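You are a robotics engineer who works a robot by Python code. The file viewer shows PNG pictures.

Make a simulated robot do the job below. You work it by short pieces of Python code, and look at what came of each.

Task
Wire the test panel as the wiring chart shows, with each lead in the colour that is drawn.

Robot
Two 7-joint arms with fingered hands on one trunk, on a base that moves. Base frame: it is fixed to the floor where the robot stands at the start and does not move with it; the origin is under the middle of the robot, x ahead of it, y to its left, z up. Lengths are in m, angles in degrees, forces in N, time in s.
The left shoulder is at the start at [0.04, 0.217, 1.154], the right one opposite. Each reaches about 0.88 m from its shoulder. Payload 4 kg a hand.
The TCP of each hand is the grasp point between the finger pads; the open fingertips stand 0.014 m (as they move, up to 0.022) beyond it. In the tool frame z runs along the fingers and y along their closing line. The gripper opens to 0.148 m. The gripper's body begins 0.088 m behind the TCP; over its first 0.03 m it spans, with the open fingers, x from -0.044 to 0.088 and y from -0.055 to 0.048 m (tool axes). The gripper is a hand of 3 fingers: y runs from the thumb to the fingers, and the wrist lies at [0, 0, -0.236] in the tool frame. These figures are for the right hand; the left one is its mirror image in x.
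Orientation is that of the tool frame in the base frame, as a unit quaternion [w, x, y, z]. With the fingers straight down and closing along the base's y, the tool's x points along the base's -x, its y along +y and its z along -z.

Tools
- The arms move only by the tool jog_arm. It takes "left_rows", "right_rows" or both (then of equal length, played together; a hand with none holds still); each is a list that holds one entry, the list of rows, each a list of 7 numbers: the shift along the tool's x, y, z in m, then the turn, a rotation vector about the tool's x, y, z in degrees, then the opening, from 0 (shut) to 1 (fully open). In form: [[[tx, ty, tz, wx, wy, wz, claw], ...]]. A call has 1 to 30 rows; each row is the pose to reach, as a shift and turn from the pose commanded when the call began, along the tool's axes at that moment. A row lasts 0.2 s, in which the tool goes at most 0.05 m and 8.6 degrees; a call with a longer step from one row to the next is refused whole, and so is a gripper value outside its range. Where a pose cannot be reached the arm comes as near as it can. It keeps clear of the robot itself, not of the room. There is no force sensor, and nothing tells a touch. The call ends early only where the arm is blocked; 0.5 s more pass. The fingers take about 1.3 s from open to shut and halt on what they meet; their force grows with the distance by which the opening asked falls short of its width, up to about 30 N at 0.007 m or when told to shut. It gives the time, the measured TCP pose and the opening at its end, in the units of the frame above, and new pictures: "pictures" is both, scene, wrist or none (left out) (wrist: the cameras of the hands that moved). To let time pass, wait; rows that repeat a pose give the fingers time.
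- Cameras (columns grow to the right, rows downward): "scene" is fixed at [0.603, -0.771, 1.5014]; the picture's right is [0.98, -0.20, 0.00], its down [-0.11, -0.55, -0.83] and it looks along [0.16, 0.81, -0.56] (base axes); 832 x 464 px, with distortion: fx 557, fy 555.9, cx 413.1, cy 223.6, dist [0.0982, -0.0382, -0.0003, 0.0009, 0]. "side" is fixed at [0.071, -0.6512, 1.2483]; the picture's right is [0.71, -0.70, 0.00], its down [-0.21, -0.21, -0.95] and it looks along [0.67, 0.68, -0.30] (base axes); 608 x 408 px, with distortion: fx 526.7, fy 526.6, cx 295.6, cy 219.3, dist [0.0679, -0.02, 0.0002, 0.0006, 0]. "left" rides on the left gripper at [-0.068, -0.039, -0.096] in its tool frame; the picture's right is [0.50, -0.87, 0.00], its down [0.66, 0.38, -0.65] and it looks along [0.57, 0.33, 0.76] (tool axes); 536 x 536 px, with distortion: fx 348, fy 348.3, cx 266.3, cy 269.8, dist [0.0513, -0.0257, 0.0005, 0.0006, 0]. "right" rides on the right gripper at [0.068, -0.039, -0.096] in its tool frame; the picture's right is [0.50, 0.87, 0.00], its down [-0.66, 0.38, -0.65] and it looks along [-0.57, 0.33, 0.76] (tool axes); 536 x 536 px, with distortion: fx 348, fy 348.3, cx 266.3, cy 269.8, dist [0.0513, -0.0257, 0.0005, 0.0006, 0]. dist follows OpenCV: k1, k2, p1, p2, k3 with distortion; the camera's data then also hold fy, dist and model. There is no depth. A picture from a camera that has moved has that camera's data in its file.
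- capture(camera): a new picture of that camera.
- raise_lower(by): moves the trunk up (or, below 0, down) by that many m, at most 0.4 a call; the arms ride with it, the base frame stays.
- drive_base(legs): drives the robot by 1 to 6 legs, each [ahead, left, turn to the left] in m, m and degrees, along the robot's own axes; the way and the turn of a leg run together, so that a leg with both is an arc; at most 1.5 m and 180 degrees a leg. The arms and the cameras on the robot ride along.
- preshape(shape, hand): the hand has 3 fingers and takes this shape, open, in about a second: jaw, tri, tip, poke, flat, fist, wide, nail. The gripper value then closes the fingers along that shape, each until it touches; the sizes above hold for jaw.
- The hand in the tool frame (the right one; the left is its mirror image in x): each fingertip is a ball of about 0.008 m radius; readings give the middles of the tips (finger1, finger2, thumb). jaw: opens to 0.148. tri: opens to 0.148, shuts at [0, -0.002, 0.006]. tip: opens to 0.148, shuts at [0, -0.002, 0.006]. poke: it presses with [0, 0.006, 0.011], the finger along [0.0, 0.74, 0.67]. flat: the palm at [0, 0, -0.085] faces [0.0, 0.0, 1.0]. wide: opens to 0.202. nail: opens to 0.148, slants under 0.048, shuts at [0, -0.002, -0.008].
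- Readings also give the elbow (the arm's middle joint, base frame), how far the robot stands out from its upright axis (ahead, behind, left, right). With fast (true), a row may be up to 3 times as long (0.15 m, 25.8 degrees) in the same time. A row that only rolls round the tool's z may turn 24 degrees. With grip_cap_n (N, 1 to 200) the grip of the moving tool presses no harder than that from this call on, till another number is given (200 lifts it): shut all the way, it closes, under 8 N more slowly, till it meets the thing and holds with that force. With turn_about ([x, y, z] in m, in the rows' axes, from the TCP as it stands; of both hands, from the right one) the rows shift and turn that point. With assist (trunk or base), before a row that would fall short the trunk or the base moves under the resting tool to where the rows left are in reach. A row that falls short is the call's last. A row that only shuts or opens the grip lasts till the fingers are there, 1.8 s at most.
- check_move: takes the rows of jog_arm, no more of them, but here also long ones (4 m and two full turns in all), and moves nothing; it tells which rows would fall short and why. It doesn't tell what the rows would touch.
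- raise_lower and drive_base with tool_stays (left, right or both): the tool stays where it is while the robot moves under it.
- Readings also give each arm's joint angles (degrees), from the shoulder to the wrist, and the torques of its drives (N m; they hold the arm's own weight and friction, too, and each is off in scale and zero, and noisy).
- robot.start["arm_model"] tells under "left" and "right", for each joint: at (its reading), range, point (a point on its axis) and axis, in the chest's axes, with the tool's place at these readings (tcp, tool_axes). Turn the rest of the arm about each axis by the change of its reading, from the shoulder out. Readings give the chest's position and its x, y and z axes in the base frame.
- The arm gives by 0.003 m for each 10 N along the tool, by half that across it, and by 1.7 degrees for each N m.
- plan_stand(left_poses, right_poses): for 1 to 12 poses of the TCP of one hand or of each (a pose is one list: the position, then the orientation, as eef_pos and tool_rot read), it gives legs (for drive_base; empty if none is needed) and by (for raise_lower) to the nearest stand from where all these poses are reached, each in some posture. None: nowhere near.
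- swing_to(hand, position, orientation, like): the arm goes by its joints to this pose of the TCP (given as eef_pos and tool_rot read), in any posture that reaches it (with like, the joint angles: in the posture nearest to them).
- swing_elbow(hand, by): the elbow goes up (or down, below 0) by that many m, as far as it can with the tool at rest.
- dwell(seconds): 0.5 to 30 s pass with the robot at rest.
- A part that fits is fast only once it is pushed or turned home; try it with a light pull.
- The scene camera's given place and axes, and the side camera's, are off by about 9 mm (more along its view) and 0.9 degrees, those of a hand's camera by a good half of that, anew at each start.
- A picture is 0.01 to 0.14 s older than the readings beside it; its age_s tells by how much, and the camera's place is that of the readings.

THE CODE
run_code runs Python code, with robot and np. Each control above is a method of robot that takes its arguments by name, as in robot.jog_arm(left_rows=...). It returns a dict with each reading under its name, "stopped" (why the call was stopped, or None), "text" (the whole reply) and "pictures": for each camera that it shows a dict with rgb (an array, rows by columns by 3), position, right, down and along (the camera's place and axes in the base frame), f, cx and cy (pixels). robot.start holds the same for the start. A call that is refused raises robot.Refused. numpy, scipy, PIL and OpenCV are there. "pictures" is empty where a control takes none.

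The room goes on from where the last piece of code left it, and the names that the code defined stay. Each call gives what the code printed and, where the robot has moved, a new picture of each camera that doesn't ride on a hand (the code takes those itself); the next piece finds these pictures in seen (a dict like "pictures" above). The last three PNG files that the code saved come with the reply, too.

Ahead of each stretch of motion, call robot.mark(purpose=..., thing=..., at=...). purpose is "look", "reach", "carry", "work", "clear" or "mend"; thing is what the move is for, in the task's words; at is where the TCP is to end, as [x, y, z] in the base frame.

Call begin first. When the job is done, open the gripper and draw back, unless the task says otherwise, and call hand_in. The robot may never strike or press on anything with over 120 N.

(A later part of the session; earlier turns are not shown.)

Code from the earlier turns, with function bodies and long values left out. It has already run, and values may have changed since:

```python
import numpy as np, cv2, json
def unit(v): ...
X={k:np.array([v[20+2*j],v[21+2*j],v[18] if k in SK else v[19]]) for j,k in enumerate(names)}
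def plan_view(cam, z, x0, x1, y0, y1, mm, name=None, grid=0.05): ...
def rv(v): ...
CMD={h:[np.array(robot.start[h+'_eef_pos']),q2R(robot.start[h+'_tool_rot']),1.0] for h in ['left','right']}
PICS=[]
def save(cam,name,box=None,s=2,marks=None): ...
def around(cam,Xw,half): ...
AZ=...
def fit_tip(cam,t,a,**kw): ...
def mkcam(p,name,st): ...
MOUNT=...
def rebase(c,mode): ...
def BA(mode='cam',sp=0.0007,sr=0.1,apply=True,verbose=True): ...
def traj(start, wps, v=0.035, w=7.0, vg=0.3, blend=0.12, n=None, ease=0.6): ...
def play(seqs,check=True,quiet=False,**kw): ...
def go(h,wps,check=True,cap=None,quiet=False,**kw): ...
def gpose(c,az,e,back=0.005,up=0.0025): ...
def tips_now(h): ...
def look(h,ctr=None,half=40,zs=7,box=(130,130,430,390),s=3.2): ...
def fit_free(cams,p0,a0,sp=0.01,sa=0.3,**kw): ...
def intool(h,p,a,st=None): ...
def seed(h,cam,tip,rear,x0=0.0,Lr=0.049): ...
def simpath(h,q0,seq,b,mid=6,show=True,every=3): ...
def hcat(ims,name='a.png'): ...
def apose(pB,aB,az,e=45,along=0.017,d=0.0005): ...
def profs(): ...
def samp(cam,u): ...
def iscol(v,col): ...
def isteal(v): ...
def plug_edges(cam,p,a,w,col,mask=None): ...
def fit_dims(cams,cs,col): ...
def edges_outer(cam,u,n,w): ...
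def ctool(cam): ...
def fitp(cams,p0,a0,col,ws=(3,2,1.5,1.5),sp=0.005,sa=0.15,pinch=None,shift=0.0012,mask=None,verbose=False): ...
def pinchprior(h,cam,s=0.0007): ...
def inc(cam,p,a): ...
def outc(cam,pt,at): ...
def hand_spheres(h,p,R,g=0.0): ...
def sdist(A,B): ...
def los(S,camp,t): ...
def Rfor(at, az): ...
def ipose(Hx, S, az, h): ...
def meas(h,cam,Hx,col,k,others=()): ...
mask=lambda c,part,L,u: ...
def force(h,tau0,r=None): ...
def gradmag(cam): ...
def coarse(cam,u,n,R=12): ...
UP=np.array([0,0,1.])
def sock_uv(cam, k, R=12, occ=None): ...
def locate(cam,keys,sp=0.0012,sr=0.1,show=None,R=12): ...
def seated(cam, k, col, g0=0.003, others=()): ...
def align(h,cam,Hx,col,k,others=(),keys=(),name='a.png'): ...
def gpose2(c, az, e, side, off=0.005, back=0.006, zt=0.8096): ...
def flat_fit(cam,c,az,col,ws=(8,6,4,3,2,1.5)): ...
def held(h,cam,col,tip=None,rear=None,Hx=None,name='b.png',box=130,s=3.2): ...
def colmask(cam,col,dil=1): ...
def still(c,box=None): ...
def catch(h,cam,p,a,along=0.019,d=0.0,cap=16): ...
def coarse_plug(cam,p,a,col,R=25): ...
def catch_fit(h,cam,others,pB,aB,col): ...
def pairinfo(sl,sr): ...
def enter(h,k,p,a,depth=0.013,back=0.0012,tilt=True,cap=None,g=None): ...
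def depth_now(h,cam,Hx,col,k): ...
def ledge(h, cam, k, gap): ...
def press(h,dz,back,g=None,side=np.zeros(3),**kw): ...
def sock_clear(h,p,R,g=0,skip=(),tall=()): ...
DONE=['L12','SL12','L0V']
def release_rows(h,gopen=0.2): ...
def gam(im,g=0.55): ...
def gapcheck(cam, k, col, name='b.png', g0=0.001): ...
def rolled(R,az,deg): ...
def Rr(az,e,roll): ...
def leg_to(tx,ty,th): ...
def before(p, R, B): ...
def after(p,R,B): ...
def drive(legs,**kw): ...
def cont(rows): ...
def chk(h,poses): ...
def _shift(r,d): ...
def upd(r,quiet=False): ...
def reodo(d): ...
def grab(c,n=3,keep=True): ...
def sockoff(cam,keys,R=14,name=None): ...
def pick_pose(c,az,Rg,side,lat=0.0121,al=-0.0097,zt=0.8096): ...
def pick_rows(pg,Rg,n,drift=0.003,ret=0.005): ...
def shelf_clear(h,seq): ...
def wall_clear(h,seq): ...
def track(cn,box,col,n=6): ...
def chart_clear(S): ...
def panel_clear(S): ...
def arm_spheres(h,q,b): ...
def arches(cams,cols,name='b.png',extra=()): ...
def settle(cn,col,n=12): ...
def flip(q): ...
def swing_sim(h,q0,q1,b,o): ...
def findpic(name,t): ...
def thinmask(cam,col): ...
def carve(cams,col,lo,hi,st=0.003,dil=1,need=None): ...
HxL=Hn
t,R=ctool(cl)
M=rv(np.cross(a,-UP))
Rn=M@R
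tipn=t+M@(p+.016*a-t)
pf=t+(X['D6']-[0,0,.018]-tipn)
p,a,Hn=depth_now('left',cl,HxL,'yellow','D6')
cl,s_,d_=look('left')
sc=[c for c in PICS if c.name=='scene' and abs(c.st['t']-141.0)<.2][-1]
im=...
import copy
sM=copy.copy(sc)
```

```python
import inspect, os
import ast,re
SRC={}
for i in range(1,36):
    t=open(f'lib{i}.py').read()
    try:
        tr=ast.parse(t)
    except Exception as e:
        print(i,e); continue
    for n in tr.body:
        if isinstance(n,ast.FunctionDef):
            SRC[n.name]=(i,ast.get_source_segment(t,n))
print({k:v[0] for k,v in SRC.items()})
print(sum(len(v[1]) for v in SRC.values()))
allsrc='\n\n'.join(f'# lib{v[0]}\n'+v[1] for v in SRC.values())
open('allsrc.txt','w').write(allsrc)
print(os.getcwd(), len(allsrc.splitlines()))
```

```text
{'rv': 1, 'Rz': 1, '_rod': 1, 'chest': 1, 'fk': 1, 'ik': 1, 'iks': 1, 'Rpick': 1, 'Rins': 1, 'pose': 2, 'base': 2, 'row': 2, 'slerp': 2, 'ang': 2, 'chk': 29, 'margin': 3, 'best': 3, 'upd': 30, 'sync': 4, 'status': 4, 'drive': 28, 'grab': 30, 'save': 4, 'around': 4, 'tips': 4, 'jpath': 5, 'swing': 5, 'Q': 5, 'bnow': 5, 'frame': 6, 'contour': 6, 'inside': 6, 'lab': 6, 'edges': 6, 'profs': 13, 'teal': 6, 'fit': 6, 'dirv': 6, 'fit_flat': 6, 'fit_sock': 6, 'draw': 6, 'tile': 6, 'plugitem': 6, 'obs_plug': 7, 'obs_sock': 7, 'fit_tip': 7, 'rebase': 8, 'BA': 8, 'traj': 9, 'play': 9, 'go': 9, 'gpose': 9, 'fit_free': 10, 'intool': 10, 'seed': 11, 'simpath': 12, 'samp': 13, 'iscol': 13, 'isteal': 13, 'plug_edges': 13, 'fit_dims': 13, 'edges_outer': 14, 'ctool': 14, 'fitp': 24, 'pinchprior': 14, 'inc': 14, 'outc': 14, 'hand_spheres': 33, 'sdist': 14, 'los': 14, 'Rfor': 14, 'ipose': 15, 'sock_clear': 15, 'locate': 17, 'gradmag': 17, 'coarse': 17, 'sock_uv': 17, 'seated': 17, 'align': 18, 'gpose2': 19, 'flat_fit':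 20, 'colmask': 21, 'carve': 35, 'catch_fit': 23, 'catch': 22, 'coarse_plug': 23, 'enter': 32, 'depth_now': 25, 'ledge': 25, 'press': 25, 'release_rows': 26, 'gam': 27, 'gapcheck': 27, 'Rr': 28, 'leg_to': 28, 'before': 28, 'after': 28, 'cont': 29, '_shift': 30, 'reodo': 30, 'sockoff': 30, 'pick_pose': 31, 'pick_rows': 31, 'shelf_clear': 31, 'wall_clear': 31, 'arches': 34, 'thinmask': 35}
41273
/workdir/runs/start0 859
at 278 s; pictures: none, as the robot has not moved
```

View /workdir/runs/start0/allsrc.txt

```text
     1	# lib1
     2	def rv(v): return Rot.from_rotvec(v).as_matrix()
     3	
     4	# lib1
     5	def Rz(d): return rv([0,0,np.radians(d)])
     6	
     7	# lib1
     8	def _rod(a,t):
     9	    K=np.array([[0,-a[2],a[1]],[a[2],0,-a[0]],[-a[1],a[0],0]]); return np.eye(3)+np.sin(t)*K+(1-np.cos(t))*K@K
    10	
    11	# lib1
    12	def chest(b): # b=(x,y,heading,z)
    13	    R=Rz(b[2]); return np.array([b[0],b[1],b[3]])+R@np.array([0.004,0.002,0]),R
    14	
    15	# lib1
    16	def fk(h,q,b):
    17	    m=AMn[h]; t,R=chest(b); pts=[];axs=[]
    18	    for i in range(7):
    19	        p=R@m['pt'][i]+t; a=R@m['ax'][i]; pts.append(p);axs.append(a)
    20	        M=_rod(a,np.radians(q[i]-m['at'][i])); R=M@R; t=M@(t-p)+p
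    21	    return R@m['tcp']+t,R@m['R'],np.array(pts),np.array(axs)
    22	
    23	# lib1
    24	def ik(h,p,R,b,q0,it=80,mid=0.0):
    25	    m=AMn[h]; q=np.array(q0,float); lo,hi=m['rng'][:,0]+2,m['rng'][:,1]-2
    26	    for k in range(it):
    27	        pp,RR,pts,axs=fk(h,q,b)
    28	        e=np.r_[p-pp,0.25*Rot.from_matrix(R@RR.T).as_rotvec()]
    29	        if np.linalg.norm(e)<1e-4 and (mid==0 or k>25): break
    30	        J=np.vstack([np.cross(axs,pp-pts).T,0.25*axs.T])
    31	        for _ in range(3):
    32	            Ji=J.T@np.linalg.inv(J@J.T+1e-4*np.eye(6)); dq=np.degrees(Ji@e)
    33	            blk=((q<=lo)&(dq<0))|((q>=hi)&(dq>0))
    34	            if not blk.any(): break
    35	            J[:,blk]=0
    36	        if mid and k<20:
    37	            u=(q-(lo+hi)/2)/((hi-lo)/2); dq+=(np.eye(7)-Ji@J)@(-mid*u**5)
    38	        n=np.abs(dq).max()
    39	        if n>15: dq*=15/n
    40	        q=np.clip(q+dq,lo,hi)
    41	    return q,np.linalg.norm(e)
    42	
    43	# lib1
    44	def iks(h,p,R,b,n=14,seed=0):
    45	    m=AMn[h]; rg=np.random.default_rng(seed); out=[]
    46	    for i in range(n):
    47	        q0=rg.uniform(m['rng'][:,0]*.8,m['rng'][:,1]*.8); q,e=ik(h,p,R,b,q0,mid=12)
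    48	        if e<1e-3:
    49	            mg=np.min(np.minimum(q-m['rng'][:,0],m['rng'][:,1]-q)); out.append((mg,q))
    50	    out.sort(key=lambda t:-t[0]); return out
    51	
    52	# lib1
    53	def Rpick(az,e):
    54	    # fingers point along az, e below the horizontal, thumb on the upper side
    55	    a=np.radians(az);e=np.radians(e); d=np.array([np.cos(a),np.sin(a),0]); U=np.array([0,0,1.])
    56	    z=np.cos(e)*d-np.sin(e)*U; y=-(np.sin(e)*d+np.cos(e)*U); return np.array([np.cross(y,z),y,z]).T
    57	
    58	# lib1
    59	def Rins(az,e):
    60	    # fingers point along az, e below the horizontal, thumb on the lower side
    61	    return Rpick(az,e)@np.diag([-1.,-1,1])
    62	
    63	# lib2
    64	def pose(h,r=None):
    65	    r=r or ST['r']; return np.array(r[h+'_eef_pos']),q2R(r[h+'_tool_rot'])
    66	
    67	# lib2
    68	def base(r=None):
    69	    r=r or ST['r']; b=r['robot x, y, heading']; return (b[0],b[1],b[2],r['chest position'][2])
    70	
    71	# lib2
    72	def row(p0,R0,p,R,g):
    73	    return [float(v) for v in np.r_[R0.T@(p-p0),np.degrees(Rot.from_matrix(R0.T@R).as_rotvec()),g]]
    74	
    75	# lib2
    76	def slerp(R0,R1,t): return R0@rv(t*Rot.from_matrix(R0.T@R1).as_rotvec())
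    77	
    78	# lib2
    79	def ang(R0,R1): return np.degrees(np.linalg.norm(Rot.from_matrix(R0.T@R1).as_rotvec()))
    80	
    81	# lib29
    82	def chk(h,poses):
    83	    p0,R0,g=CMD[h]; return robot.check_move(**{h+'_rows':[cont([row(p0,R0,np.array(x[0]),x[1],g) for x in poses])]})
    84	
    85	# lib3
    86	def margin(h,q):
    87	    m=AMn[h]; return np.min(np.minimum(q-m['rng'][:,0],m['rng'][:,1]-q))
    88	
    89	# lib3
    90	def best(h,p,R,b,q0):
    91	    q,e=ik(h,np.array(p),R,b,q0,mid=15)
    92	    q,e=ik(h,np.array(p),R,b,q,mid=15)
    93	    return (margin(h,q) if e<1e-3 else -1),q
    94	
    95	# lib30
    96	def upd(r,quiet=False):
    97	    _shift(r,ODO); ST['r']=r; LOG.append({k:v for k,v in r.items() if k not in('pictures',)})
    98	    if r.get('stopped'): print('STOPPED',r['stopped'])
    99	    for k in [k for k in r if k not in robot.start and k!='pictures' and 'allow a turn' not in k]: print(k,':',r[k])
   100	    return r
   101	
   102	# lib4
   103	def sync(h):
   104	    p,R=pose(h); CMD[h][0]=p; CMD[h][1]=R
   105	
   106	# lib4
   107	def status(h):
   108	    r=ST['r']; p,R=pose(h)
   109	    print(h,'t',r['t'],'p',p,'err mm',np.round((p-CMD[h][0])*1e3,1),'deg',round(ang(R,CMD[h][1]),2),'gap',r[h+'_finger_gap'],'q',np.round(r[h+'_joint angles']),'elb',r[h+'_elbow'])
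   110	    print('   tips',r[h+'_fingertips'],'tau',r[h+'_joint torques'])
   111	
   112	# lib28
   113	def drive(legs,**kw):
   114	    b0=base(); old={h:(pose(h),CMD[h][0].copy(),CMD[h][1].copy()) for h in CMD}
   115	    r=upd(robot.drive_base(legs=legs,**kw)); sync('left'); sync('right'); print('base',base(),np.round(bnow(),4)); return r
   116	
   117	# lib30
   118	def grab(c,n=3,keep=True):
   119	    p=dict(avg(c,n))
   120	    if c in MOUNT: p['position']=list(np.array(p['position'])+ODO)
   121	    cam=Cam(p,CORR[c]); cam.name=c; cam.raw=p; cam.st=ST['r']
   122	    if keep: PICS.append(cam); cam.id=len(PICS)-1
   123	    return cam
   124	
   125	# lib4
   126	def save(cam,name,box=None,s=2,marks=None):
   127	    im=cam.rgb; H,W=im.shape[:2]
   128	    if box is None: box=(0,0,W,H)
   129	    x0,y0,x1,y1=[int(v) for v in box]
   130	    a=np.array(Image.fromarray(im).crop((x0,y0,x1,y1)).resize((int((x1-x0)*s),int((y1-y0)*s)),Image.BICUBIC))
   131	    if marks is not None:
   132	        for m in marks:
   133	            u,v=(cam.proj(m)-[x0,y0]+.5)*s-.5
   134	            if abs(u)<5000 and abs(v)<5000: cv2.drawMarker(a,(int(round(u)),int(round(v))),(255,0,255),cv2.MARKER_CROSS,7,1)
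   135	    if name: Image.fromarray(a).save(name)
   136	    return a
   137	
   138	# lib4
   139	def around(cam,Xw,half):
   140	    u,v=cam.proj(Xw); return (int(u-half),int(v-half),int(u-half)+2*half,int(v-half)+2*half)
   141	
   142	# lib4
   143	def tips(h,r=None):
   144	    r=r or ST['r']; p,R=pose(h,r); return p+np.array(r[h+'_fingertips'])@R.T
   145	
   146	# lib5
   147	def jpath(h,q0,q1,b,n=8):
   148	    for t in np.linspace(0,1,n+1):
   149	        q=np.array(q0)*(1-t)+np.array(q1)*t; p,R,pts,_=fk(h,q,b)
   150	        print(round(t,2),'tcp',p.round(3),'z',R[:,2].round(2),'wrist',pts[5].round(2),'elb',pts[3].round(2))
   151	
   152	# lib5
   153	def swing(h,p,R,like=None):
   154	    kw=dict(hand=h,position=[float(v) for v in p],orientation=[float(v) for v in R2q(R)])
   155	    if like is not None: kw['like']=[float(v) for v in like]
   156	    r=upd(robot.swing_to(**kw)); CMD[h][0]=np.array(p,float); CMD[h][1]=R.copy(); status(h); return r
   157	
   158	# lib5
   159	def Q(h): return np.array(ST['r'][h+'_joint angles'])
   160	
   161	# lib5
   162	def bnow():
   163	    r=ST['r']; c=r['chest position']; a=r['chest axes'][0]; return (c[0]-0.004,c[1]-0.002,np.degrees(np.arctan2(a[1],a[0])),c[2])
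   164	
   165	# lib6
   166	def frame(a):
   167	    a=unit(a); u=unit(np.cross(a,[0,0,1.]) if abs(a[2])<0.9 else np.cross(a,[0,1.,0])); return np.array([u,np.cross(a,u),a]).T
   168	
   169	# lib6
   170	def contour(cam,p,a,prof,step=1.2):
   171	    # prof: list of (s,r); returns object-frame points, pixels, normals
   172	    th=np.linspace(0,2*np.pi,48,endpoint=False); F=frame(a)
   173	    L=np.vstack([np.c_[r*np.cos(th),r*np.sin(th),np.full(48,s)] for s,r in prof])
   174	    uv=cam.proj(p+L@F.T); hv=ConvexHull(uv).vertices
   175	    U=uv[np.r_[hv,hv[0]]]; LL=L[np.r_[hv,hv[0]]]
   176	    sl=np.r_[0,np.cumsum(np.linalg.norm(np.diff(U,axis=0),axis=1))]
   177	    t=np.arange(0,sl[-1],step); i=np.clip(np.searchsorted(sl,t,side='right')-1,0,len(hv)-1); f=((t-sl[i])/(sl[i+1]-sl[i]))[:,None]
   178	    Lp=LL[i]*(1-f)+LL[i+1]*f; tg=U[i+1]-U[i]; tg/=np.linalg.norm(tg,axis=1,keepdims=True); n=np.c_[tg[:,1],-tg[:,0]]
   179	    u=cam.proj(p+Lp@F.T)
   180	    if np.mean(np.sum(n*(u-u.mean(0)),1))<0: n=-n
   181	    return Lp,u,n
   182	
   183	# lib6
   184	def inside(cam,p,a,prof,uv,pad=1.0):
   185	    th=np.linspace(0,2*np.pi,24,endpoint=False); F=frame(a)
   186	    L=np.vstack([np.c_[r*np.cos(th),r*np.sin(th),np.full(24,s)] for s,r in prof])
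   187	    e=ConvexHull(cam.proj(p+L@F.T)).equations
   188	    return (uv@e[:,:2].T+e[:,2]).max(1)<pad
   189	
   190	# lib6
   191	def lab(cam):
   192	    if not hasattr(cam,'_lab'): cam._lab=cv2.cvtColor(cam.rgb.astype(np.float32)/255,cv2.COLOR_RGB2LAB)
   193	    return cam._lab
   194	
   195	# lib6
   196	def edges(cam,u,n,w,wl=0.7):
   197	    t=np.arange(-w-0.75,w+0.76,0.25); pts=u[:,None]+t[None,:,None]*n[:,None]; Lb=lab(cam)
   198	    v=np.stack([map_coordinates(Lb[...,k],[pts[...,1],pts[...,0]],order=1,mode='nearest') for k in range(3)],-1)*[wl,1,1]
   199	    g=np.linalg.norm(v[:,6:]-v[:,:-6],axis=-1); tt=t[3:-3]
   200	    k=np.argmax(g*np.exp(-0.5*(tt/(1.2*w))**2),1); ok=(k>0)&(k<len(tt)-1); k=np.clip(k,1,len(tt)-2); i=np.arange(len(u))
   201	    a,b,c=g[i,k-1],g[i,k],g[i,k+1]; den=a-2*b+c; d=np.where(den<-1e-6,0.5*(a-c)/np.minimum(den,-1e-6),0)
   202	    H,W=cam.rgb.shape[:2]; ok&=(u[:,0]>2)&(u[:,0]<W-3)&(u[:,1]>2)&(u[:,1]<H-3)
   203	    return u+(tt[k]+0.25*np.clip(d,-1,1))[:,None]*n,np.where(ok,np.clip((b-2)/10,0,1),0)
   204	
   205	# lib13
   206	def profs():
   207	    D=DIM; rp=D['rp']
   208	    return dict(body=[(0,D['rb']),(-D['Lb'],D['rb'])],pin=[(0,rp),(D['Lp']-rp,rp),(D['Lp']-.5*rp,.85*rp),(D['Lp']-.15*rp,.5*rp),(D['Lp'],.1*rp)],
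   209	      rel=[(-D['Lb'],D['r1']),(-D['Lb']-D['Lr'],D['r2'])],sock=[(0,D['rs']),(-D['hs'],D['rs'])],
   210	      cab=[(-D['Lb']-D['Lr'],.0018),(-D['Lb']-D['Lr']-.004,.0018)],
   211	      tip=[(-.012,.0098),(.002,.0098),(.005,.0085),(.007,.006),(.008,.003)])
   212	
   213	# lib6
   214	def teal(cam,u):
   215	    Lb=lab(cam); a=map_coordinates(Lb[...,1],[u[:,1],u[:,0]],order=1,mode='nearest'); b=map_coordinates(Lb[...,2],[u[:,1],u[:,0]],order=1,mode='nearest')
   216	    return (a<-7)&(b<6)
   217	
   218	# lib6
   219	def fit(cams,mk,v0,kind='plug',ws=(4,3,2,1.5,1.5),prior=None,usepin=True,mask=None):
   220	    # mk(v)->(p,a)
   221	    v=np.array(v0,float); info=[]
   222	    for w in ws:
   223	        p,a=mk(v); Pf=profs(); data=[]
   224	        for cam in cams:
   225	            parts={'plug':['body','pin'] if usepin else ['body'],'sock':['sock'],'tip':['tip']}[kind]
   226	            for part in parts:
   227	                L,u,n=contour(cam,p,a,Pf[part]); keep=np.ones(len(u),bool)
   228	                if part=='body': keep&=~inside(cam,p,a,Pf['pin'][:2],u)&~inside(cam,p,a,Pf['rel'],u)
   229	                if part=='pin': keep&=(L[:,2]>0.002)&~(inside(cam,p,a,Pf['body'],u)&((cam.p-p)@a<0))
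   230	                if part=='tip': keep&=L[:,2]>-0.009
   231	                if kind!='tip': keep&=~teal(cam,u-n*1.0)
   232	                if mask is not None: keep&=mask(cam,part,L,u)
   233	                L,u,n=L[keep],u[keep],n[keep]
   234	                if len(u)==0: continue
   235	                ww=w if part!='pin' else min(w,max(1.0,0.002*cam.fx/np.linalg.norm(cam.p-p)*0.6))
   236	                e,wt=edges(cam,u,n,ww)
   237	                if part=='pin': wt=wt*0.5
   238	                data.append((cam,L@frame(a).T,e,n,wt))
   239	        a0=a
   240	        def rs(x):
   241	            p,a=mk(x); c=np.cross(a0,a); M=rv(c)
   242	            r=[(np.sum((cam.proj(p+L@M.T)-e)*n,1)*wt) for cam,L,e,n,wt in data]
   243	            if prior is not None: r.append(prior(x))
   244	            return np.concatenate(r)
   245	        s=least_squares(rs,v,loss='cauchy',f_scale=max(0.4,w/4),x_scale=1e-3); v=s.x
   246	    r=rs(v); return v,float(np.median(np.abs(r[r!=0]))) if (r!=0).any() else 9
   247	
   248	# lib6
   249	def dirv(az,el=0): az,el=np.radians([az,el]); return np.array([np.cos(az)*np.cos(el),np.sin(az)*np.cos(el),np.sin(el)])
   250	
   251	# lib6
   252	def fit_flat(cams,c,az,z=None,**kw):
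   253	    # c: centre of the body; returns centre, az
   254	    z0=c[2] if z is None else z
   255	    mk=lambda v:(np.array([v[0],v[1],z0])+dirv(v[2]*1e3)*DIM['Lb']/2,dirv(v[2]*1e3))
   256	    v,e=fit(cams,mk,[c[0],c[1],az/1e3],**kw); return np.array([v[0],v[1],z0]),v[2]*1e3,e
   257	
   258	# lib6
   259	def fit_sock(cams,c,**kw):
   260	    v,e=fit(cams,lambda v:(np.array([v[0],v[1],c[2]]),np.array([0,0,1.])),c[:2],kind='sock',**kw); return np.array([v[0],v[1],c[2]]),e
   261	
   262	# lib6
   263	def draw(cam,items,ctr,half,s):
   264	    box=around(cam,ctr,half); im=save(cam,None,box=box,s=s); Pf=profs()
   265	    for kind,p,a in items:
   266	        for part in {'plug':['body','pin'],'sock':['sock'],'tip':['tip']}[kind]:
   267	            L,u,n=contour(cam,p,a,Pf[part],step=max(5/s,0.7))
   268	            for q in (u-box[:2]+.5)*s-.5: cv2.circle(im,(int(round(q[0])),int(round(q[1]))),0 if s<5 else 1,(0,255,255),-1)
   269	    return im
   270	
   271	# lib6
   272	def tile(ims,name,cols=5):
   273	    h=max(i.shape[0] for i in ims); w=max(i.shape[1] for i in ims); rows=(len(ims)+cols-1)//cols; cols=min(cols,len(ims))
   274	    T=np.zeros((rows*h,cols*w,3),np.uint8)
   275	    for k,i in enumerate(ims): T[(k//cols)*h:(k//cols)*h+i.shape[0],(k%cols)*w:(k%cols)*w+i.shape[1]]=i
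   276	    Image.fromarray(T).save(name)
   277	
   278	# lib6
   279	def plugitem(c,az): return ('plug',c+dirv(az)*DIM['Lb']/2,dirv(az))
   280	
   281	# lib7
   282	def obs_plug(cam,k,init=None,ims=None,**kw):
   283	    c0=X[k] if init is None else cam.onz(np.array(init,float),X[k][2])
   284	    c,az,e=fit_flat([cam],c0,AZ[k],**kw); OBS.append((cam,k,cam.proj(c),0.3))
   285	    if ims is not None: ims.append(draw(cam,[plugitem(c,az)],c,25,4))
   286	    return c,az,e
   287	
   288	# lib7
   289	def obs_sock(cam,k,init=None,ims=None,**kw):
   290	    c0=X[k] if init is None else cam.onz(np.array(init,float),X[k][2])
   291	    c,e=fit_sock([cam],c0,**kw); OBS.append((cam,k,cam.proj(c),0.25))
   292	    if ims is not None: ims.append(draw(cam,[('sock',c,np.array([0,0,1.]))],c-[0,0,.01],25,4))
   293	    return c,e
   294	
   295	# lib7
   296	def fit_tip(cam,t,a,**kw):
   297	    v,e=fit([cam],lambda v:(t+cam.R[:,0]*v[0]+cam.R[:,1]*v[1],a),[0,0],kind='tip',**kw)
   298	    return t+cam.R[:,0]*v[0]+cam.R[:,1]*v[1],e
   299	
   300	# lib8
[859 lines total]
```

View /workdir/runs/start0/allsrc.txt

```text
   300	# lib8
   301	def rebase(c,mode):
   302	    p=c.raw; c.R0=ortho(np.array([p['right'],p['down'],p['along']]).T); c.p0=np.array(p['position'],float)
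   303	    if c.name in MOUNT and mode=='eef':
   304	        t,R=pose(c.name,c.st); c.p0=t+R@MOUNT[c.name][0]; c.R0=R@MOUNT[c.name][1]
   305	
   306	# lib8
   307	def BA(mode='cam',sp=0.0007,sr=0.1,apply=True,verbose=True):
   308	    cn=['scene','side','left','right']; pics=[]
   309	    for o in OBS+TOBS:
   310	        if not any(o[0] is p for p in pics): pics.append(o[0])
   311	    for c in pics: rebase(c,mode)
   312	    hp=[p for p in pics if p.name in MOUNT]; keys=sorted(set(o[1] for o in OBS)); ki={k:i for i,k in enumerate(keys)}
   313	    n0=24+6*len(hp); grp=[]
   314	    for c in pics:
   315	        oo=[o for o in OBS if o[0] is c]; tt=[o for o in TOBS if o[0] is c]
   316	        grp.append((c,np.array([ki[o[1]] for o in oo],int),np.array([o[2] for o in oo]).reshape(-1,2),np.array([o[3] for o in oo]),np.array([o[1] for o in tt]).reshape(-1,3),np.array([o[2] for o in tt]).reshape(-1,2)))
   317	    iss=np.array([k in SK for k in keys])
   318	    def un(v):
   319	        for c in pics:
   320	            cc=v[6*cn.index(c.name):][:6].copy()
   321	            for j,q in enumerate(hp):
   322	                if q is c: cc+=v[24+6*j:30+6*j]
   323	            c.set(cc)
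   324	        return np.c_[v[n0+2:].reshape(-1,2),np.where(iss,v[n0],v[n0+1])]
   325	    def rob(x): return np.sign(x)*np.sqrt(2*1.5**2*(np.sqrt(1+(x/1.5)**2)-1))
   326	    def rs(v):
   327	        Xs=un(v); r=[]
   328	        for i in range(4):
   329	            s=1 if i<2 else 0.55; r+=[v[6*i:6*i+3]/(0.006*s),v[6*i+3:6*i+6]/(np.radians(0.55)*s)]
   330	        w=v[24:n0].reshape(-1,6); r+=[(w[:,:3]/sp).ravel(),(w[:,3:]/np.radians(sr)).ravel()]
   331	        for c,i,uv,s,t,tuv in grp:
   332	            if len(i): r.append(rob(((c.proj(Xs[i])-uv)/s[:,None]).ravel()))
   333	            if len(t): r.append(rob(((c.proj(t)-tuv)/(0.4+0.0008*c.fx/np.linalg.norm(t-c.p,axis=1))[:,None]).ravel()))
   334	        return np.concatenate(r)
   335	    v0=np.r_[np.concatenate([CORR[c] for c in cn]),np.zeros(6*len(hp)),X['L12'][2],X[PL[0]][2],np.concatenate([X[k][:2] for k in keys])]
   336	    s=least_squares(rs,v0,x_scale=1e-3); v=s.x; Xs=un(v); sd=np.sqrt(np.diag(np.linalg.inv(s.jac.T@s.jac)))
   337	    if verbose:
   338	        print(mode,'cost',round(s.cost,1),'n',len(s.fun),'z',v[n0:n0+2],sd[n0:n0+2])
   339	        for i,c in enumerate(cn): print(' ',c,(v[6*i:6*i+3]*1e3).round(1),np.degrees(v[6*i+3:6*i+6]).round(2),'sd',(sd[6*i:6*i+3]*1e3).round(1))
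   340	        for j,q in enumerate(hp): print('   pic',q.id,q.name,(v[24+6*j:27+6*j]*1e3).round(1),np.degrees(v[27+6*j:30+6*j]).round(2))
   341	    if apply:
   342	        for i,c in enumerate(cn): CORR[c]=v[6*i:6*i+6].copy()
   343	        for k in X: X[k]=np.r_[X[k][:2],v[n0] if k in SK else v[n0+1]]
   344	        for k in keys: X[k]=Xs[ki[k]]
   345	    return dict(zip(keys,Xs))
   346	
   347	# lib9
   348	def traj(start,wps,v=0.035,w=7.0,vg=0.3,blend=0.12,n=None,ease=0.6):
   349	    # start, wps: (p,R,g). Returns poses, one per row; corners are rounded
   350	    K=[start]+list(wps); c=[max(np.linalg.norm(np.array(b[0])-a[0])/v,ang(a[1],b[1])/w,abs(b[2]-a[2])/vg,1e-3) for a,b in zip(K[:-1],K[1:])]
   351	    T=np.r_[0,np.cumsum(c)]; M=600; s=np.linspace(0,T[-1],M)
   352	    Pp=np.array([[np.interp(x,T,[k[0][j] for k in K]) for j in range(3)] for x in s]); G=np.interp(s,T,[k[2] for k in K])
   353	    Qq=Slerp(T,Rot.from_matrix([k[1] for k in K]))(s).as_quat()
   354	    for i in range(1,M):
   355	        if Qq[i]@Qq[i-1]<0: Qq[i]*=-1
   356	    A=np.c_[Pp,Qq,G]
   357	    if len(K)>2 and blend>0:
   358	        sg=min(blend*T[-1],0.35*min(c))/T[-1]*M
   359	        E=np.vstack([2*A[0]-A[:0:-1],A,2*A[-1]-A[-2::-1]]); A=gaussian_filter1d(E,max(sg,.1),axis=0)[M-1:2*M-1]
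   360	    N=n or max(1,int(np.ceil(T[-1]*(1+0.3*ease))))
   361	    while True:
   362	        t=np.arange(1,N+1)/N; u=(1-ease)*t+ease*(3*t*t-2*t**3); out=[]
   363	        for x in u*(M-1):
   364	            i=min(int(x),M-2); a=A[i]+(A[i+1]-A[i])*(x-i); out.append((a[:3],Rot.from_quat(a[3:7]).as_matrix(),float(np.clip(a[7],0,1))))
   365	        out[-1]=(np.array(K[-1][0],float),K[-1][1],float(K[-1][2])); sq=[start]+out
   366	        if all(np.linalg.norm(b[0]-a[0])<0.049 and ang(a[1],b[1])<8.45 for a,b in zip(sq[:-1],sq[1:])): return out
   367	        N+=1
   368	
   369	# lib9
   370	def play(seqs,check=True,quiet=False,**kw):
   371	    N=max(len(s) for s in seqs.values()); seqs={h:list(s)+[s[-1]]*(N-len(s)) for h,s in seqs.items()}
   372	    k=int(np.ceil(N/30)); m=int(np.ceil(N/k))
   373	    if check:
   374	        st=max(1,int(np.ceil(N/29))); idx=sorted(set(list(range(st-1,N,st))+[N-1]))
   375	        t=robot.check_move(**{h+'_rows':[[row(CMD[h][0],CMD[h][1],*s[i]) for i in idx]] for h,s in seqs.items()})
   376	        bad=[(kk,vv) for kk,vv in t.items() if 'short' in kk]
   377	        if any(not str(vv).lower().startswith(('no','nowhere')) for kk,vv in bad): print('CHECK',t['text']); raise RuntimeError('would fall short')
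   378	    for i in range(0,N,m):
   379	        r=upd(robot.jog_arm(**{h+'_rows':[[row(CMD[h][0],CMD[h][1],*x) for x in s[i:i+m]]] for h,s in seqs.items()},**kw))
   380	        for h,s in seqs.items(): CMD[h]=list(s[i:i+m][-1])
   381	        if r.get('stopped'):
   382	            for h in seqs: status(h); sync(h)
   383	            raise RuntimeError('stopped')
   384	    if not quiet:
   385	        for h in seqs: status(h)
   386	    return r
   387	
   388	# lib9
   389	def go(h,wps,check=True,cap=None,quiet=False,**kw):
   390	    return play({h:traj(tuple(CMD[h]),wps,**kw)},check=check,quiet=quiet,**({} if cap is None else dict(grip_cap_n=cap)))
   391	
   392	# lib9
   393	def gpose(c,az,e,back=0.005,up=0.0025):
   394	    R=Rpick(az,e); return c-back*dirv(az)+[0,0,up]-R@PINCH,R
   395	
   396	# lib10
   397	def fit_free(cams,p0,a0,sp=0.01,sa=0.3,**kw):
   398	    F=frame(a0)
   399	    mk=lambda v:(p0+v[:3],unit(a0+F[:,0]*v[3]*50+F[:,1]*v[4]*50))
   400	    v,e=fit(cams,mk,np.zeros(5),prior=lambda v:np.r_[v[:3]/sp,v[3:]*50/sa],**kw); return (*mk(v),e)
   401	
   402	# lib10
   403	def intool(h,p,a,st=None):
   404	    t,R=pose(h,st); return R.T@(p-t),R.T@a
   405	
   406	# lib11
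   407	def seed(h,cam,tip,rear,x0=0.0,Lr=0.049):
   408	    t,R=pose(h,cam.st); d1=cam.ray(np.array(tip,float)); d2=cam.ray(np.array(rear,float))
   409	    def f(v):
   410	        A=cam.p+d1*v[0]; B=cam.p+d2*v[1]
   411	        return [(np.linalg.norm(A-B)-Lr)/0.0005,((A-t)@R[:,0]-x0)/0.004,((B-t)@R[:,0]-x0)/0.003]
   412	    v=least_squares(f,[0.14,0.13]).x; A=cam.p+d1*v[0]; B=cam.p+d2*v[1]; a=unit(A-B); return A-a*0.016,a
   413	
   414	# lib12
   415	def simpath(h,q0,seq,b,mid=6,show=True,every=3):
   416	    q=np.array(q0,float); worst=999
   417	    for i,x in enumerate(seq):
   418	        m=AMn[h]; lo,hi=m['rng'][:,0]+2,m['rng'][:,1]-2
   419	        pp,RR,pts,axs=fk(h,q,b); J=np.vstack([np.cross(axs,pp-pts).T,0.25*axs.T]); N=np.eye(7)-np.linalg.pinv(J)@J
   420	        u=(q-(lo+hi)/2)/((hi-lo)/2); q=q+N@(-mid*u**5)
   421	        q,e=ik(h,x[0],x[1],b,q); worst=min(worst,margin(h,q) if e<1e-3 else -1)
   422	        if show and (i%every==0 or i==len(seq)-1):
   423	            pts=fk(h,q,b)[2]; print(i,np.round(q),'e',round(e,4),'tcp',np.round(x[0],2),'wr',pts[5].round(2),'el',pts[3].round(2))
   424	    return worst,q
   425	
   426	# lib13
   427	def samp(cam,u):
   428	    Lb=lab(cam); return np.stack([map_coordinates(Lb[...,k],[u[...,1],u[...,0]],order=1,mode='nearest') for k in range(3)],-1)
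   429	
   430	# lib13
   431	def iscol(v,col):
   432	    L,a,b=v[...,0],v[...,1],v[...,2]; C=np.hypot(a,b); hh=np.degrees(np.arctan2(b,a))
   433	    if col=='red': return (C>12)&(hh>10)&(hh<52)
   434	    if col=='yellow': return (C>25)&(hh>65)&(hh<105)&(C>0.7*L)
   435	    if col=='green': return (C>12)&(hh>120)&(hh<160)
   436	    if col=='blue': return (C>18)&(hh<-50)&(hh>-100)
   437	    if col=='black': return (C<6)&(L<22)
   438	
   439	# lib13
   440	def isteal(v):
   441	    C=np.hypot(v[...,1],v[...,2]); hh=np.degrees(np.arctan2(v[...,2],v[...,1]))%360
   442	    return (v[...,1]<-4)&(hh>160)&(hh<235)
   443	
   444	# lib13
   445	def plug_edges(cam,p,a,w,col,mask=None):
   446	    Pf=profs(); out=[]; sc=cam.fx/np.linalg.norm(cam.p-p)
   447	    for part in ['body','pin','rel']:
   448	        L,u,n=contour(cam,p,a,Pf[part],step=1.0 if sc<1200 else 1.5); keep=np.ones(len(u),bool)
   449	        if part=='body': keep&=~inside(cam,p,a,Pf['pin'][:2],u,.7)&~inside(cam,p,a,Pf['rel'],u,.7)
   450	        if part=='pin': keep&=(L[:,2]>0.001)&~(inside(cam,p,a,Pf['body'],u,.7))
   451	        if part=='rel': keep&=~inside(cam,p,a,Pf['body'],u,.7)&~inside(cam,p,a,Pf['cab'],u,.7)
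   452	        ww=w if part!='pin' else min(w,max(1.0,0.0014*sc))
   453	        if not keep.any(): continue
   454	        L,u,n=L[keep],u[keep],n[keep]; e,wt=edges(cam,u,n,ww); di=min(2.5,max(1.0,0.0015*sc))
   455	        vin=samp(cam,e-n*di)
   456	        if part=='pin': ok=~isteal(vin)&(~iscol(vin,col) if col!='black' else True)
   457	        else:
   458	            ok=iscol(vin,col)&iscol(samp(cam,e-n*di*1.8),col)
   459	            if col!='black': ok&=~iscol(samp(cam,e+n*di*1.3),col)
   460	            wt=wt*np.where(isteal(samp(cam,e+n*di)),0.35,1)
   461	        if mask is not None: ok&=mask(cam,part,L,u)
   462	        ok&=wt>0
   463	        if ok.any(): out.append((part,L[ok],e[ok],n[ok],wt[ok]*(0.6 if part!='body' else 1)))
   464	    return out
   465	
   466	# lib13
   467	def fit_dims(cams,cs,col):
   468	    keys=['rb','Lb','Lp','rp','Lr','r1','r2']; res=[]
   469	    for cam,(c,az) in zip(cams,cs):
   470	        D0=dict(DIM); x=np.r_[(c+dirv(az)*DIM['Lb']/2)[:2],az/1e3,[DIM[k] for k in keys]]
   471	        for it in range(5):
   472	            DIM.update(zip(keys,x[3:])); p=np.r_[x[:2],c[2]]; a=dirv(x[2]*1e3); ed=plug_edges(cam,p,a,2,col); d0=dict(DIM)
   473	            def rs(y):
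   474	                d=dict(zip(keys,y[3:])); p=np.r_[y[:2],c[2]]; F=frame(dirv(y[2]*1e3)); r=[]
   475	                for part,L,e,n,wt in ed:
   476	                    L=L.copy()
   477	                    if part=='body': L[:,:2]*=d['rb']/d0['rb']; L[:,2]*=d['Lb']/d0['Lb']
   478	                    if part=='pin': L[:,:2]*=d['rp']/d0['rp']; L[:,2]+=d['Lp']-d0['Lp']
   479	                    if part=='rel':
   480	                        f=(-L[:,2]-d0['Lb'])/d0['Lr']; L[:,:2]*=((d['r1']*(1-f)+d['r2']*f)/(d0['r1']*(1-f)+d0['r2']*f))[:,None]; L[:,2]=-d['Lb']-f*d['Lr']
   481	                    r.append(np.sum((cam.proj(p+L@F.T)-e)*n,1)*wt)
   482	                r.append((y[3:]-[D0[k] for k in keys])/0.004); return np.concatenate(r)
   483	            x=least_squares(rs,x,loss='cauchy',f_scale=.5,x_scale=1e-3).x
   484	        print(cam.id,dict(zip(keys,(x[3:]*1e3).round(2).tolist()))); DIM.update(D0)
   485	
   486	# lib14
   487	def edges_outer(cam,u,n,w):
   488	    t=np.arange(-w-0.75,w+0.76,0.25); v=samp(cam,u[:,None]+t[None,:,None]*n[:,None])*[.8,1,1]
   489	    g=np.linalg.norm(v[:,6:]-v[:,:-6],axis=-1); tt=t[3:-3]; e=u.copy(); wt=np.zeros(len(u))
   490	    for i in range(len(u)):
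   491	        gi=g[i]; th=max(3.5,0.25*gi.max()); ks=[k for k in range(1,len(tt)-1) if gi[k]>=gi[k-1] and gi[k]>gi[k+1] and gi[k]>th]
   492	        if ks:
   493	            k=ks[-1]; a,b,c=gi[k-1:k+2]; e[i]=u[i]+(tt[k]+0.125*(a-c)/min(a-2*b+c,-1e-6))*n[i]; wt[i]=np.clip((b-2)/8,0,1)
   494	    return e,wt
   495	
   496	# lib14
   497	def ctool(cam):
   498	    # tool frame carried by this hand picture
   499	    c=CORR[cam.name]; Rm=MOUNT[cam.name][1]@rv(c[3:]); pm=MOUNT[cam.name][0]+MOUNT[cam.name][1]@c[:3]
   500	    R=cam.R@Rm.T; return cam.p-R@pm,R
   501	
   502	# lib24
   503	def fitp(cams,p0,a0,col,ws=(3,2,1.5,1.5),sp=0.005,sa=0.15,pinch=None,shift=0.0012,mask=None,verbose=False):
   504	    F=frame(a0); nc=len(cams); v=np.zeros(5+3*nc)
   505	    mk=lambda v:(p0+v[:3]*1e-3,unit(a0+F[:,0]*v[3]*.02+F[:,1]*v[4]*.02))
   506	    off=lambda v,i:(cams[i].R[:,:2]@v[5+3*i:7+3*i])*1e-3
   507	    for w in ws:
   508	        p,a1=mk(v); F1=frame(a1); ed=[plug_edges(c,p+off(v,i),a1,w if c.name in MOUNT else min(w,2),col,mask) for i,c in enumerate(cams)]
   509	        def rs(v):
   510	            p,a=mk(v); M=rv(np.cross(a1,a))@F1; r=[]
   511	            for i,c in enumerate(cams):
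   512	                for part,L,e,n,wt in ed[i]:
   513	                    x=(np.sum((c.proj(p+off(v,i)+L@M.T)-e)*n,1)+v[7+3*i])*wt/0.5
   514	                    r.append(np.sign(x)*np.sqrt(np.log1p(x*x)))
   515	                r.append(v[5+3*i:7+3*i]*1e-3/(shift if i else 1e-5)); r.append([(v[7+3*i]+{'right':.5,'left':.25}.get(c.name,.1))/(0.5 if c.name=='right' else 0.3)])
   516	            r+=[v[:3]*1e-3/sp,v[3:5]*.02/sa]
   517	            if pinch is not None:
   518	                q,xd,s=pinch; r.append([((p+a*((q-p)@a))-q)@xd/s])
   519	            return np.concatenate(r)
   520	        s=least_squares(rs,v); v=s.x
   521	    sd=np.sqrt(np.diag(np.linalg.inv(s.jac.T@s.jac)))
   522	    if verbose: print('  n',[sum(len(x[1]) for x in e) for e in ed],'sd mm',sd[:3].round(2),'deg',(sd[3:5]*1.15).round(1),'nuis',v[5:].round(2))
   523	    return (*mk(v),[off(v,i) for i in range(nc)])
   524	
   525	# lib14
   526	def pinchprior(h,cam,s=0.0007):
   527	    t,R=ctool(cam); f=np.array(cam.st[h+'_fingertips']); m=(f[0]+f[1])/2; m[0]*=0.5; return (t+R@m,R[:,0],s)
   528	
   529	# lib14
   530	def inc(cam,p,a): t,R=ctool(cam); return R.T@(p-t),R.T@a
   531	
   532	# lib14
   533	def outc(cam,pt,at): t,R=ctool(cam); return t+R@pt,R@at
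   534	
   535	# lib33
   536	def hand_spheres(h,p,R,g=0.0):
   537	    s=1 if h=='right' else -1; r=0.01+0.072*g
   538	    L=[(0,0,-.11,.05),(0,0,-.15,.04),(0,0,-.19,.042),(0,0,-.236,.048),(s*.072,-.041,-.105,.025),(s*.05,-.03,-.11,.015)]
   539	    for d in [(.866,.5),(-.866,.5),(0,-1)]:
   540	        for rr,z,q in [(.038,-.085,.012),(.04+.2*g*.072,-.06,.011),(.043+.35*g*.072,-.037,.012),(.034+.55*g*.072,-.022,.01),(r+.012*(1-g),-.008,.01),(r,.005,.009)]: L.append((d[0]*rr,d[1]*rr,z,q))
   541	    L=np.array(L); return np.c_[p+L[:,:3]@R.T,L[:,3]]
   542	
   543	# lib14
   544	def sdist(A,B): return (np.linalg.norm(A[:,None,:3]-B[None,:,:3],axis=-1)-A[:,None,3]-B[None,:,3]).min()
   545	
   546	# lib14
   547	def los(S,camp,t):
   548	    d=unit(t-camp); v=S[:,:3]-camp; al=np.clip(v@d,0,np.linalg.norm(t-camp)); return (np.linalg.norm(v-al[:,None]*d,axis=1)-S[:,3]).min()
   549	
   550	# lib14
   551	def Rfor(at,az):
   552	    # orientation that points the held plug straight down, the fingers heading along az
   553	    at=unit(at); f=unit(np.array([0,0,1.])-at*at[2]); A=np.array([f,np.cross(at,f),at]).T
   554	    d=dirv(az); dn=np.array([0,0,-1.]); return np.array([d,np.cross(dn,d),dn]).T@A.T
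   555	
   556	# lib15
   557	def ipose(Hx,S,az,h):
   558	    # TCP pose that puts the pin tip h above the socket top S
   559	    R=Rfor(Hx[1],az); tip=Hx[0]+0.016*unit(Hx[1]); return S+[0,0,h]-R@tip,R
   560	
   561	# lib15
   562	def sock_clear(h,p,R,g=0,skip=(),tall=()):
   563	    S=hand_spheres(h,p,R,g); out=[]
   564	    for k in SK:
   565	        if k in skip: continue
   566	        top=X[k][2]+(0.04 if k in tall else 0)
   567	        dr=np.maximum(np.hypot(*(S[:,:2]-X[k][:2]).T)-0.0065,0); dz=np.maximum(S[:,2]-top,0); out.append((round(float((np.hypot(dr,dz)-S[:,3]).min()),4),k))
   568	    return sorted(out)[:2],round(float((S[:,2]-S[:,3]).min()-0.8417),4)
   569	
   570	# lib17
   571	def locate(cam,keys,sp=0.0012,sr=0.1,show=None,R=12):
   572	    cam.set(CORR[cam.name]); ob=[]
   573	    for k in keys:
   574	        uv,c,e=sock_uv(cam,k,R); ob.append((k,uv))
   575	        if show is not None: show.append(draw(cam,[('sock',c,UP)],c-[0,0,.009],50,3))
   576	    c0=CORR[cam.name].copy()
   577	    def rs(v):
   578	        cam.set(c0+v); r=[v[:3]/sp,v[3:]/np.radians(sr)]
   579	        for i,(k,uv) in enumerate(ob): r.append((cam.proj(X[k])-uv)/((0.3+0.0003*cam.fx/np.linalg.norm(X[k]-cam.p))*(0.3 if i==0 else 1)))
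   580	        return np.concatenate(r)
[859 lines total]
```

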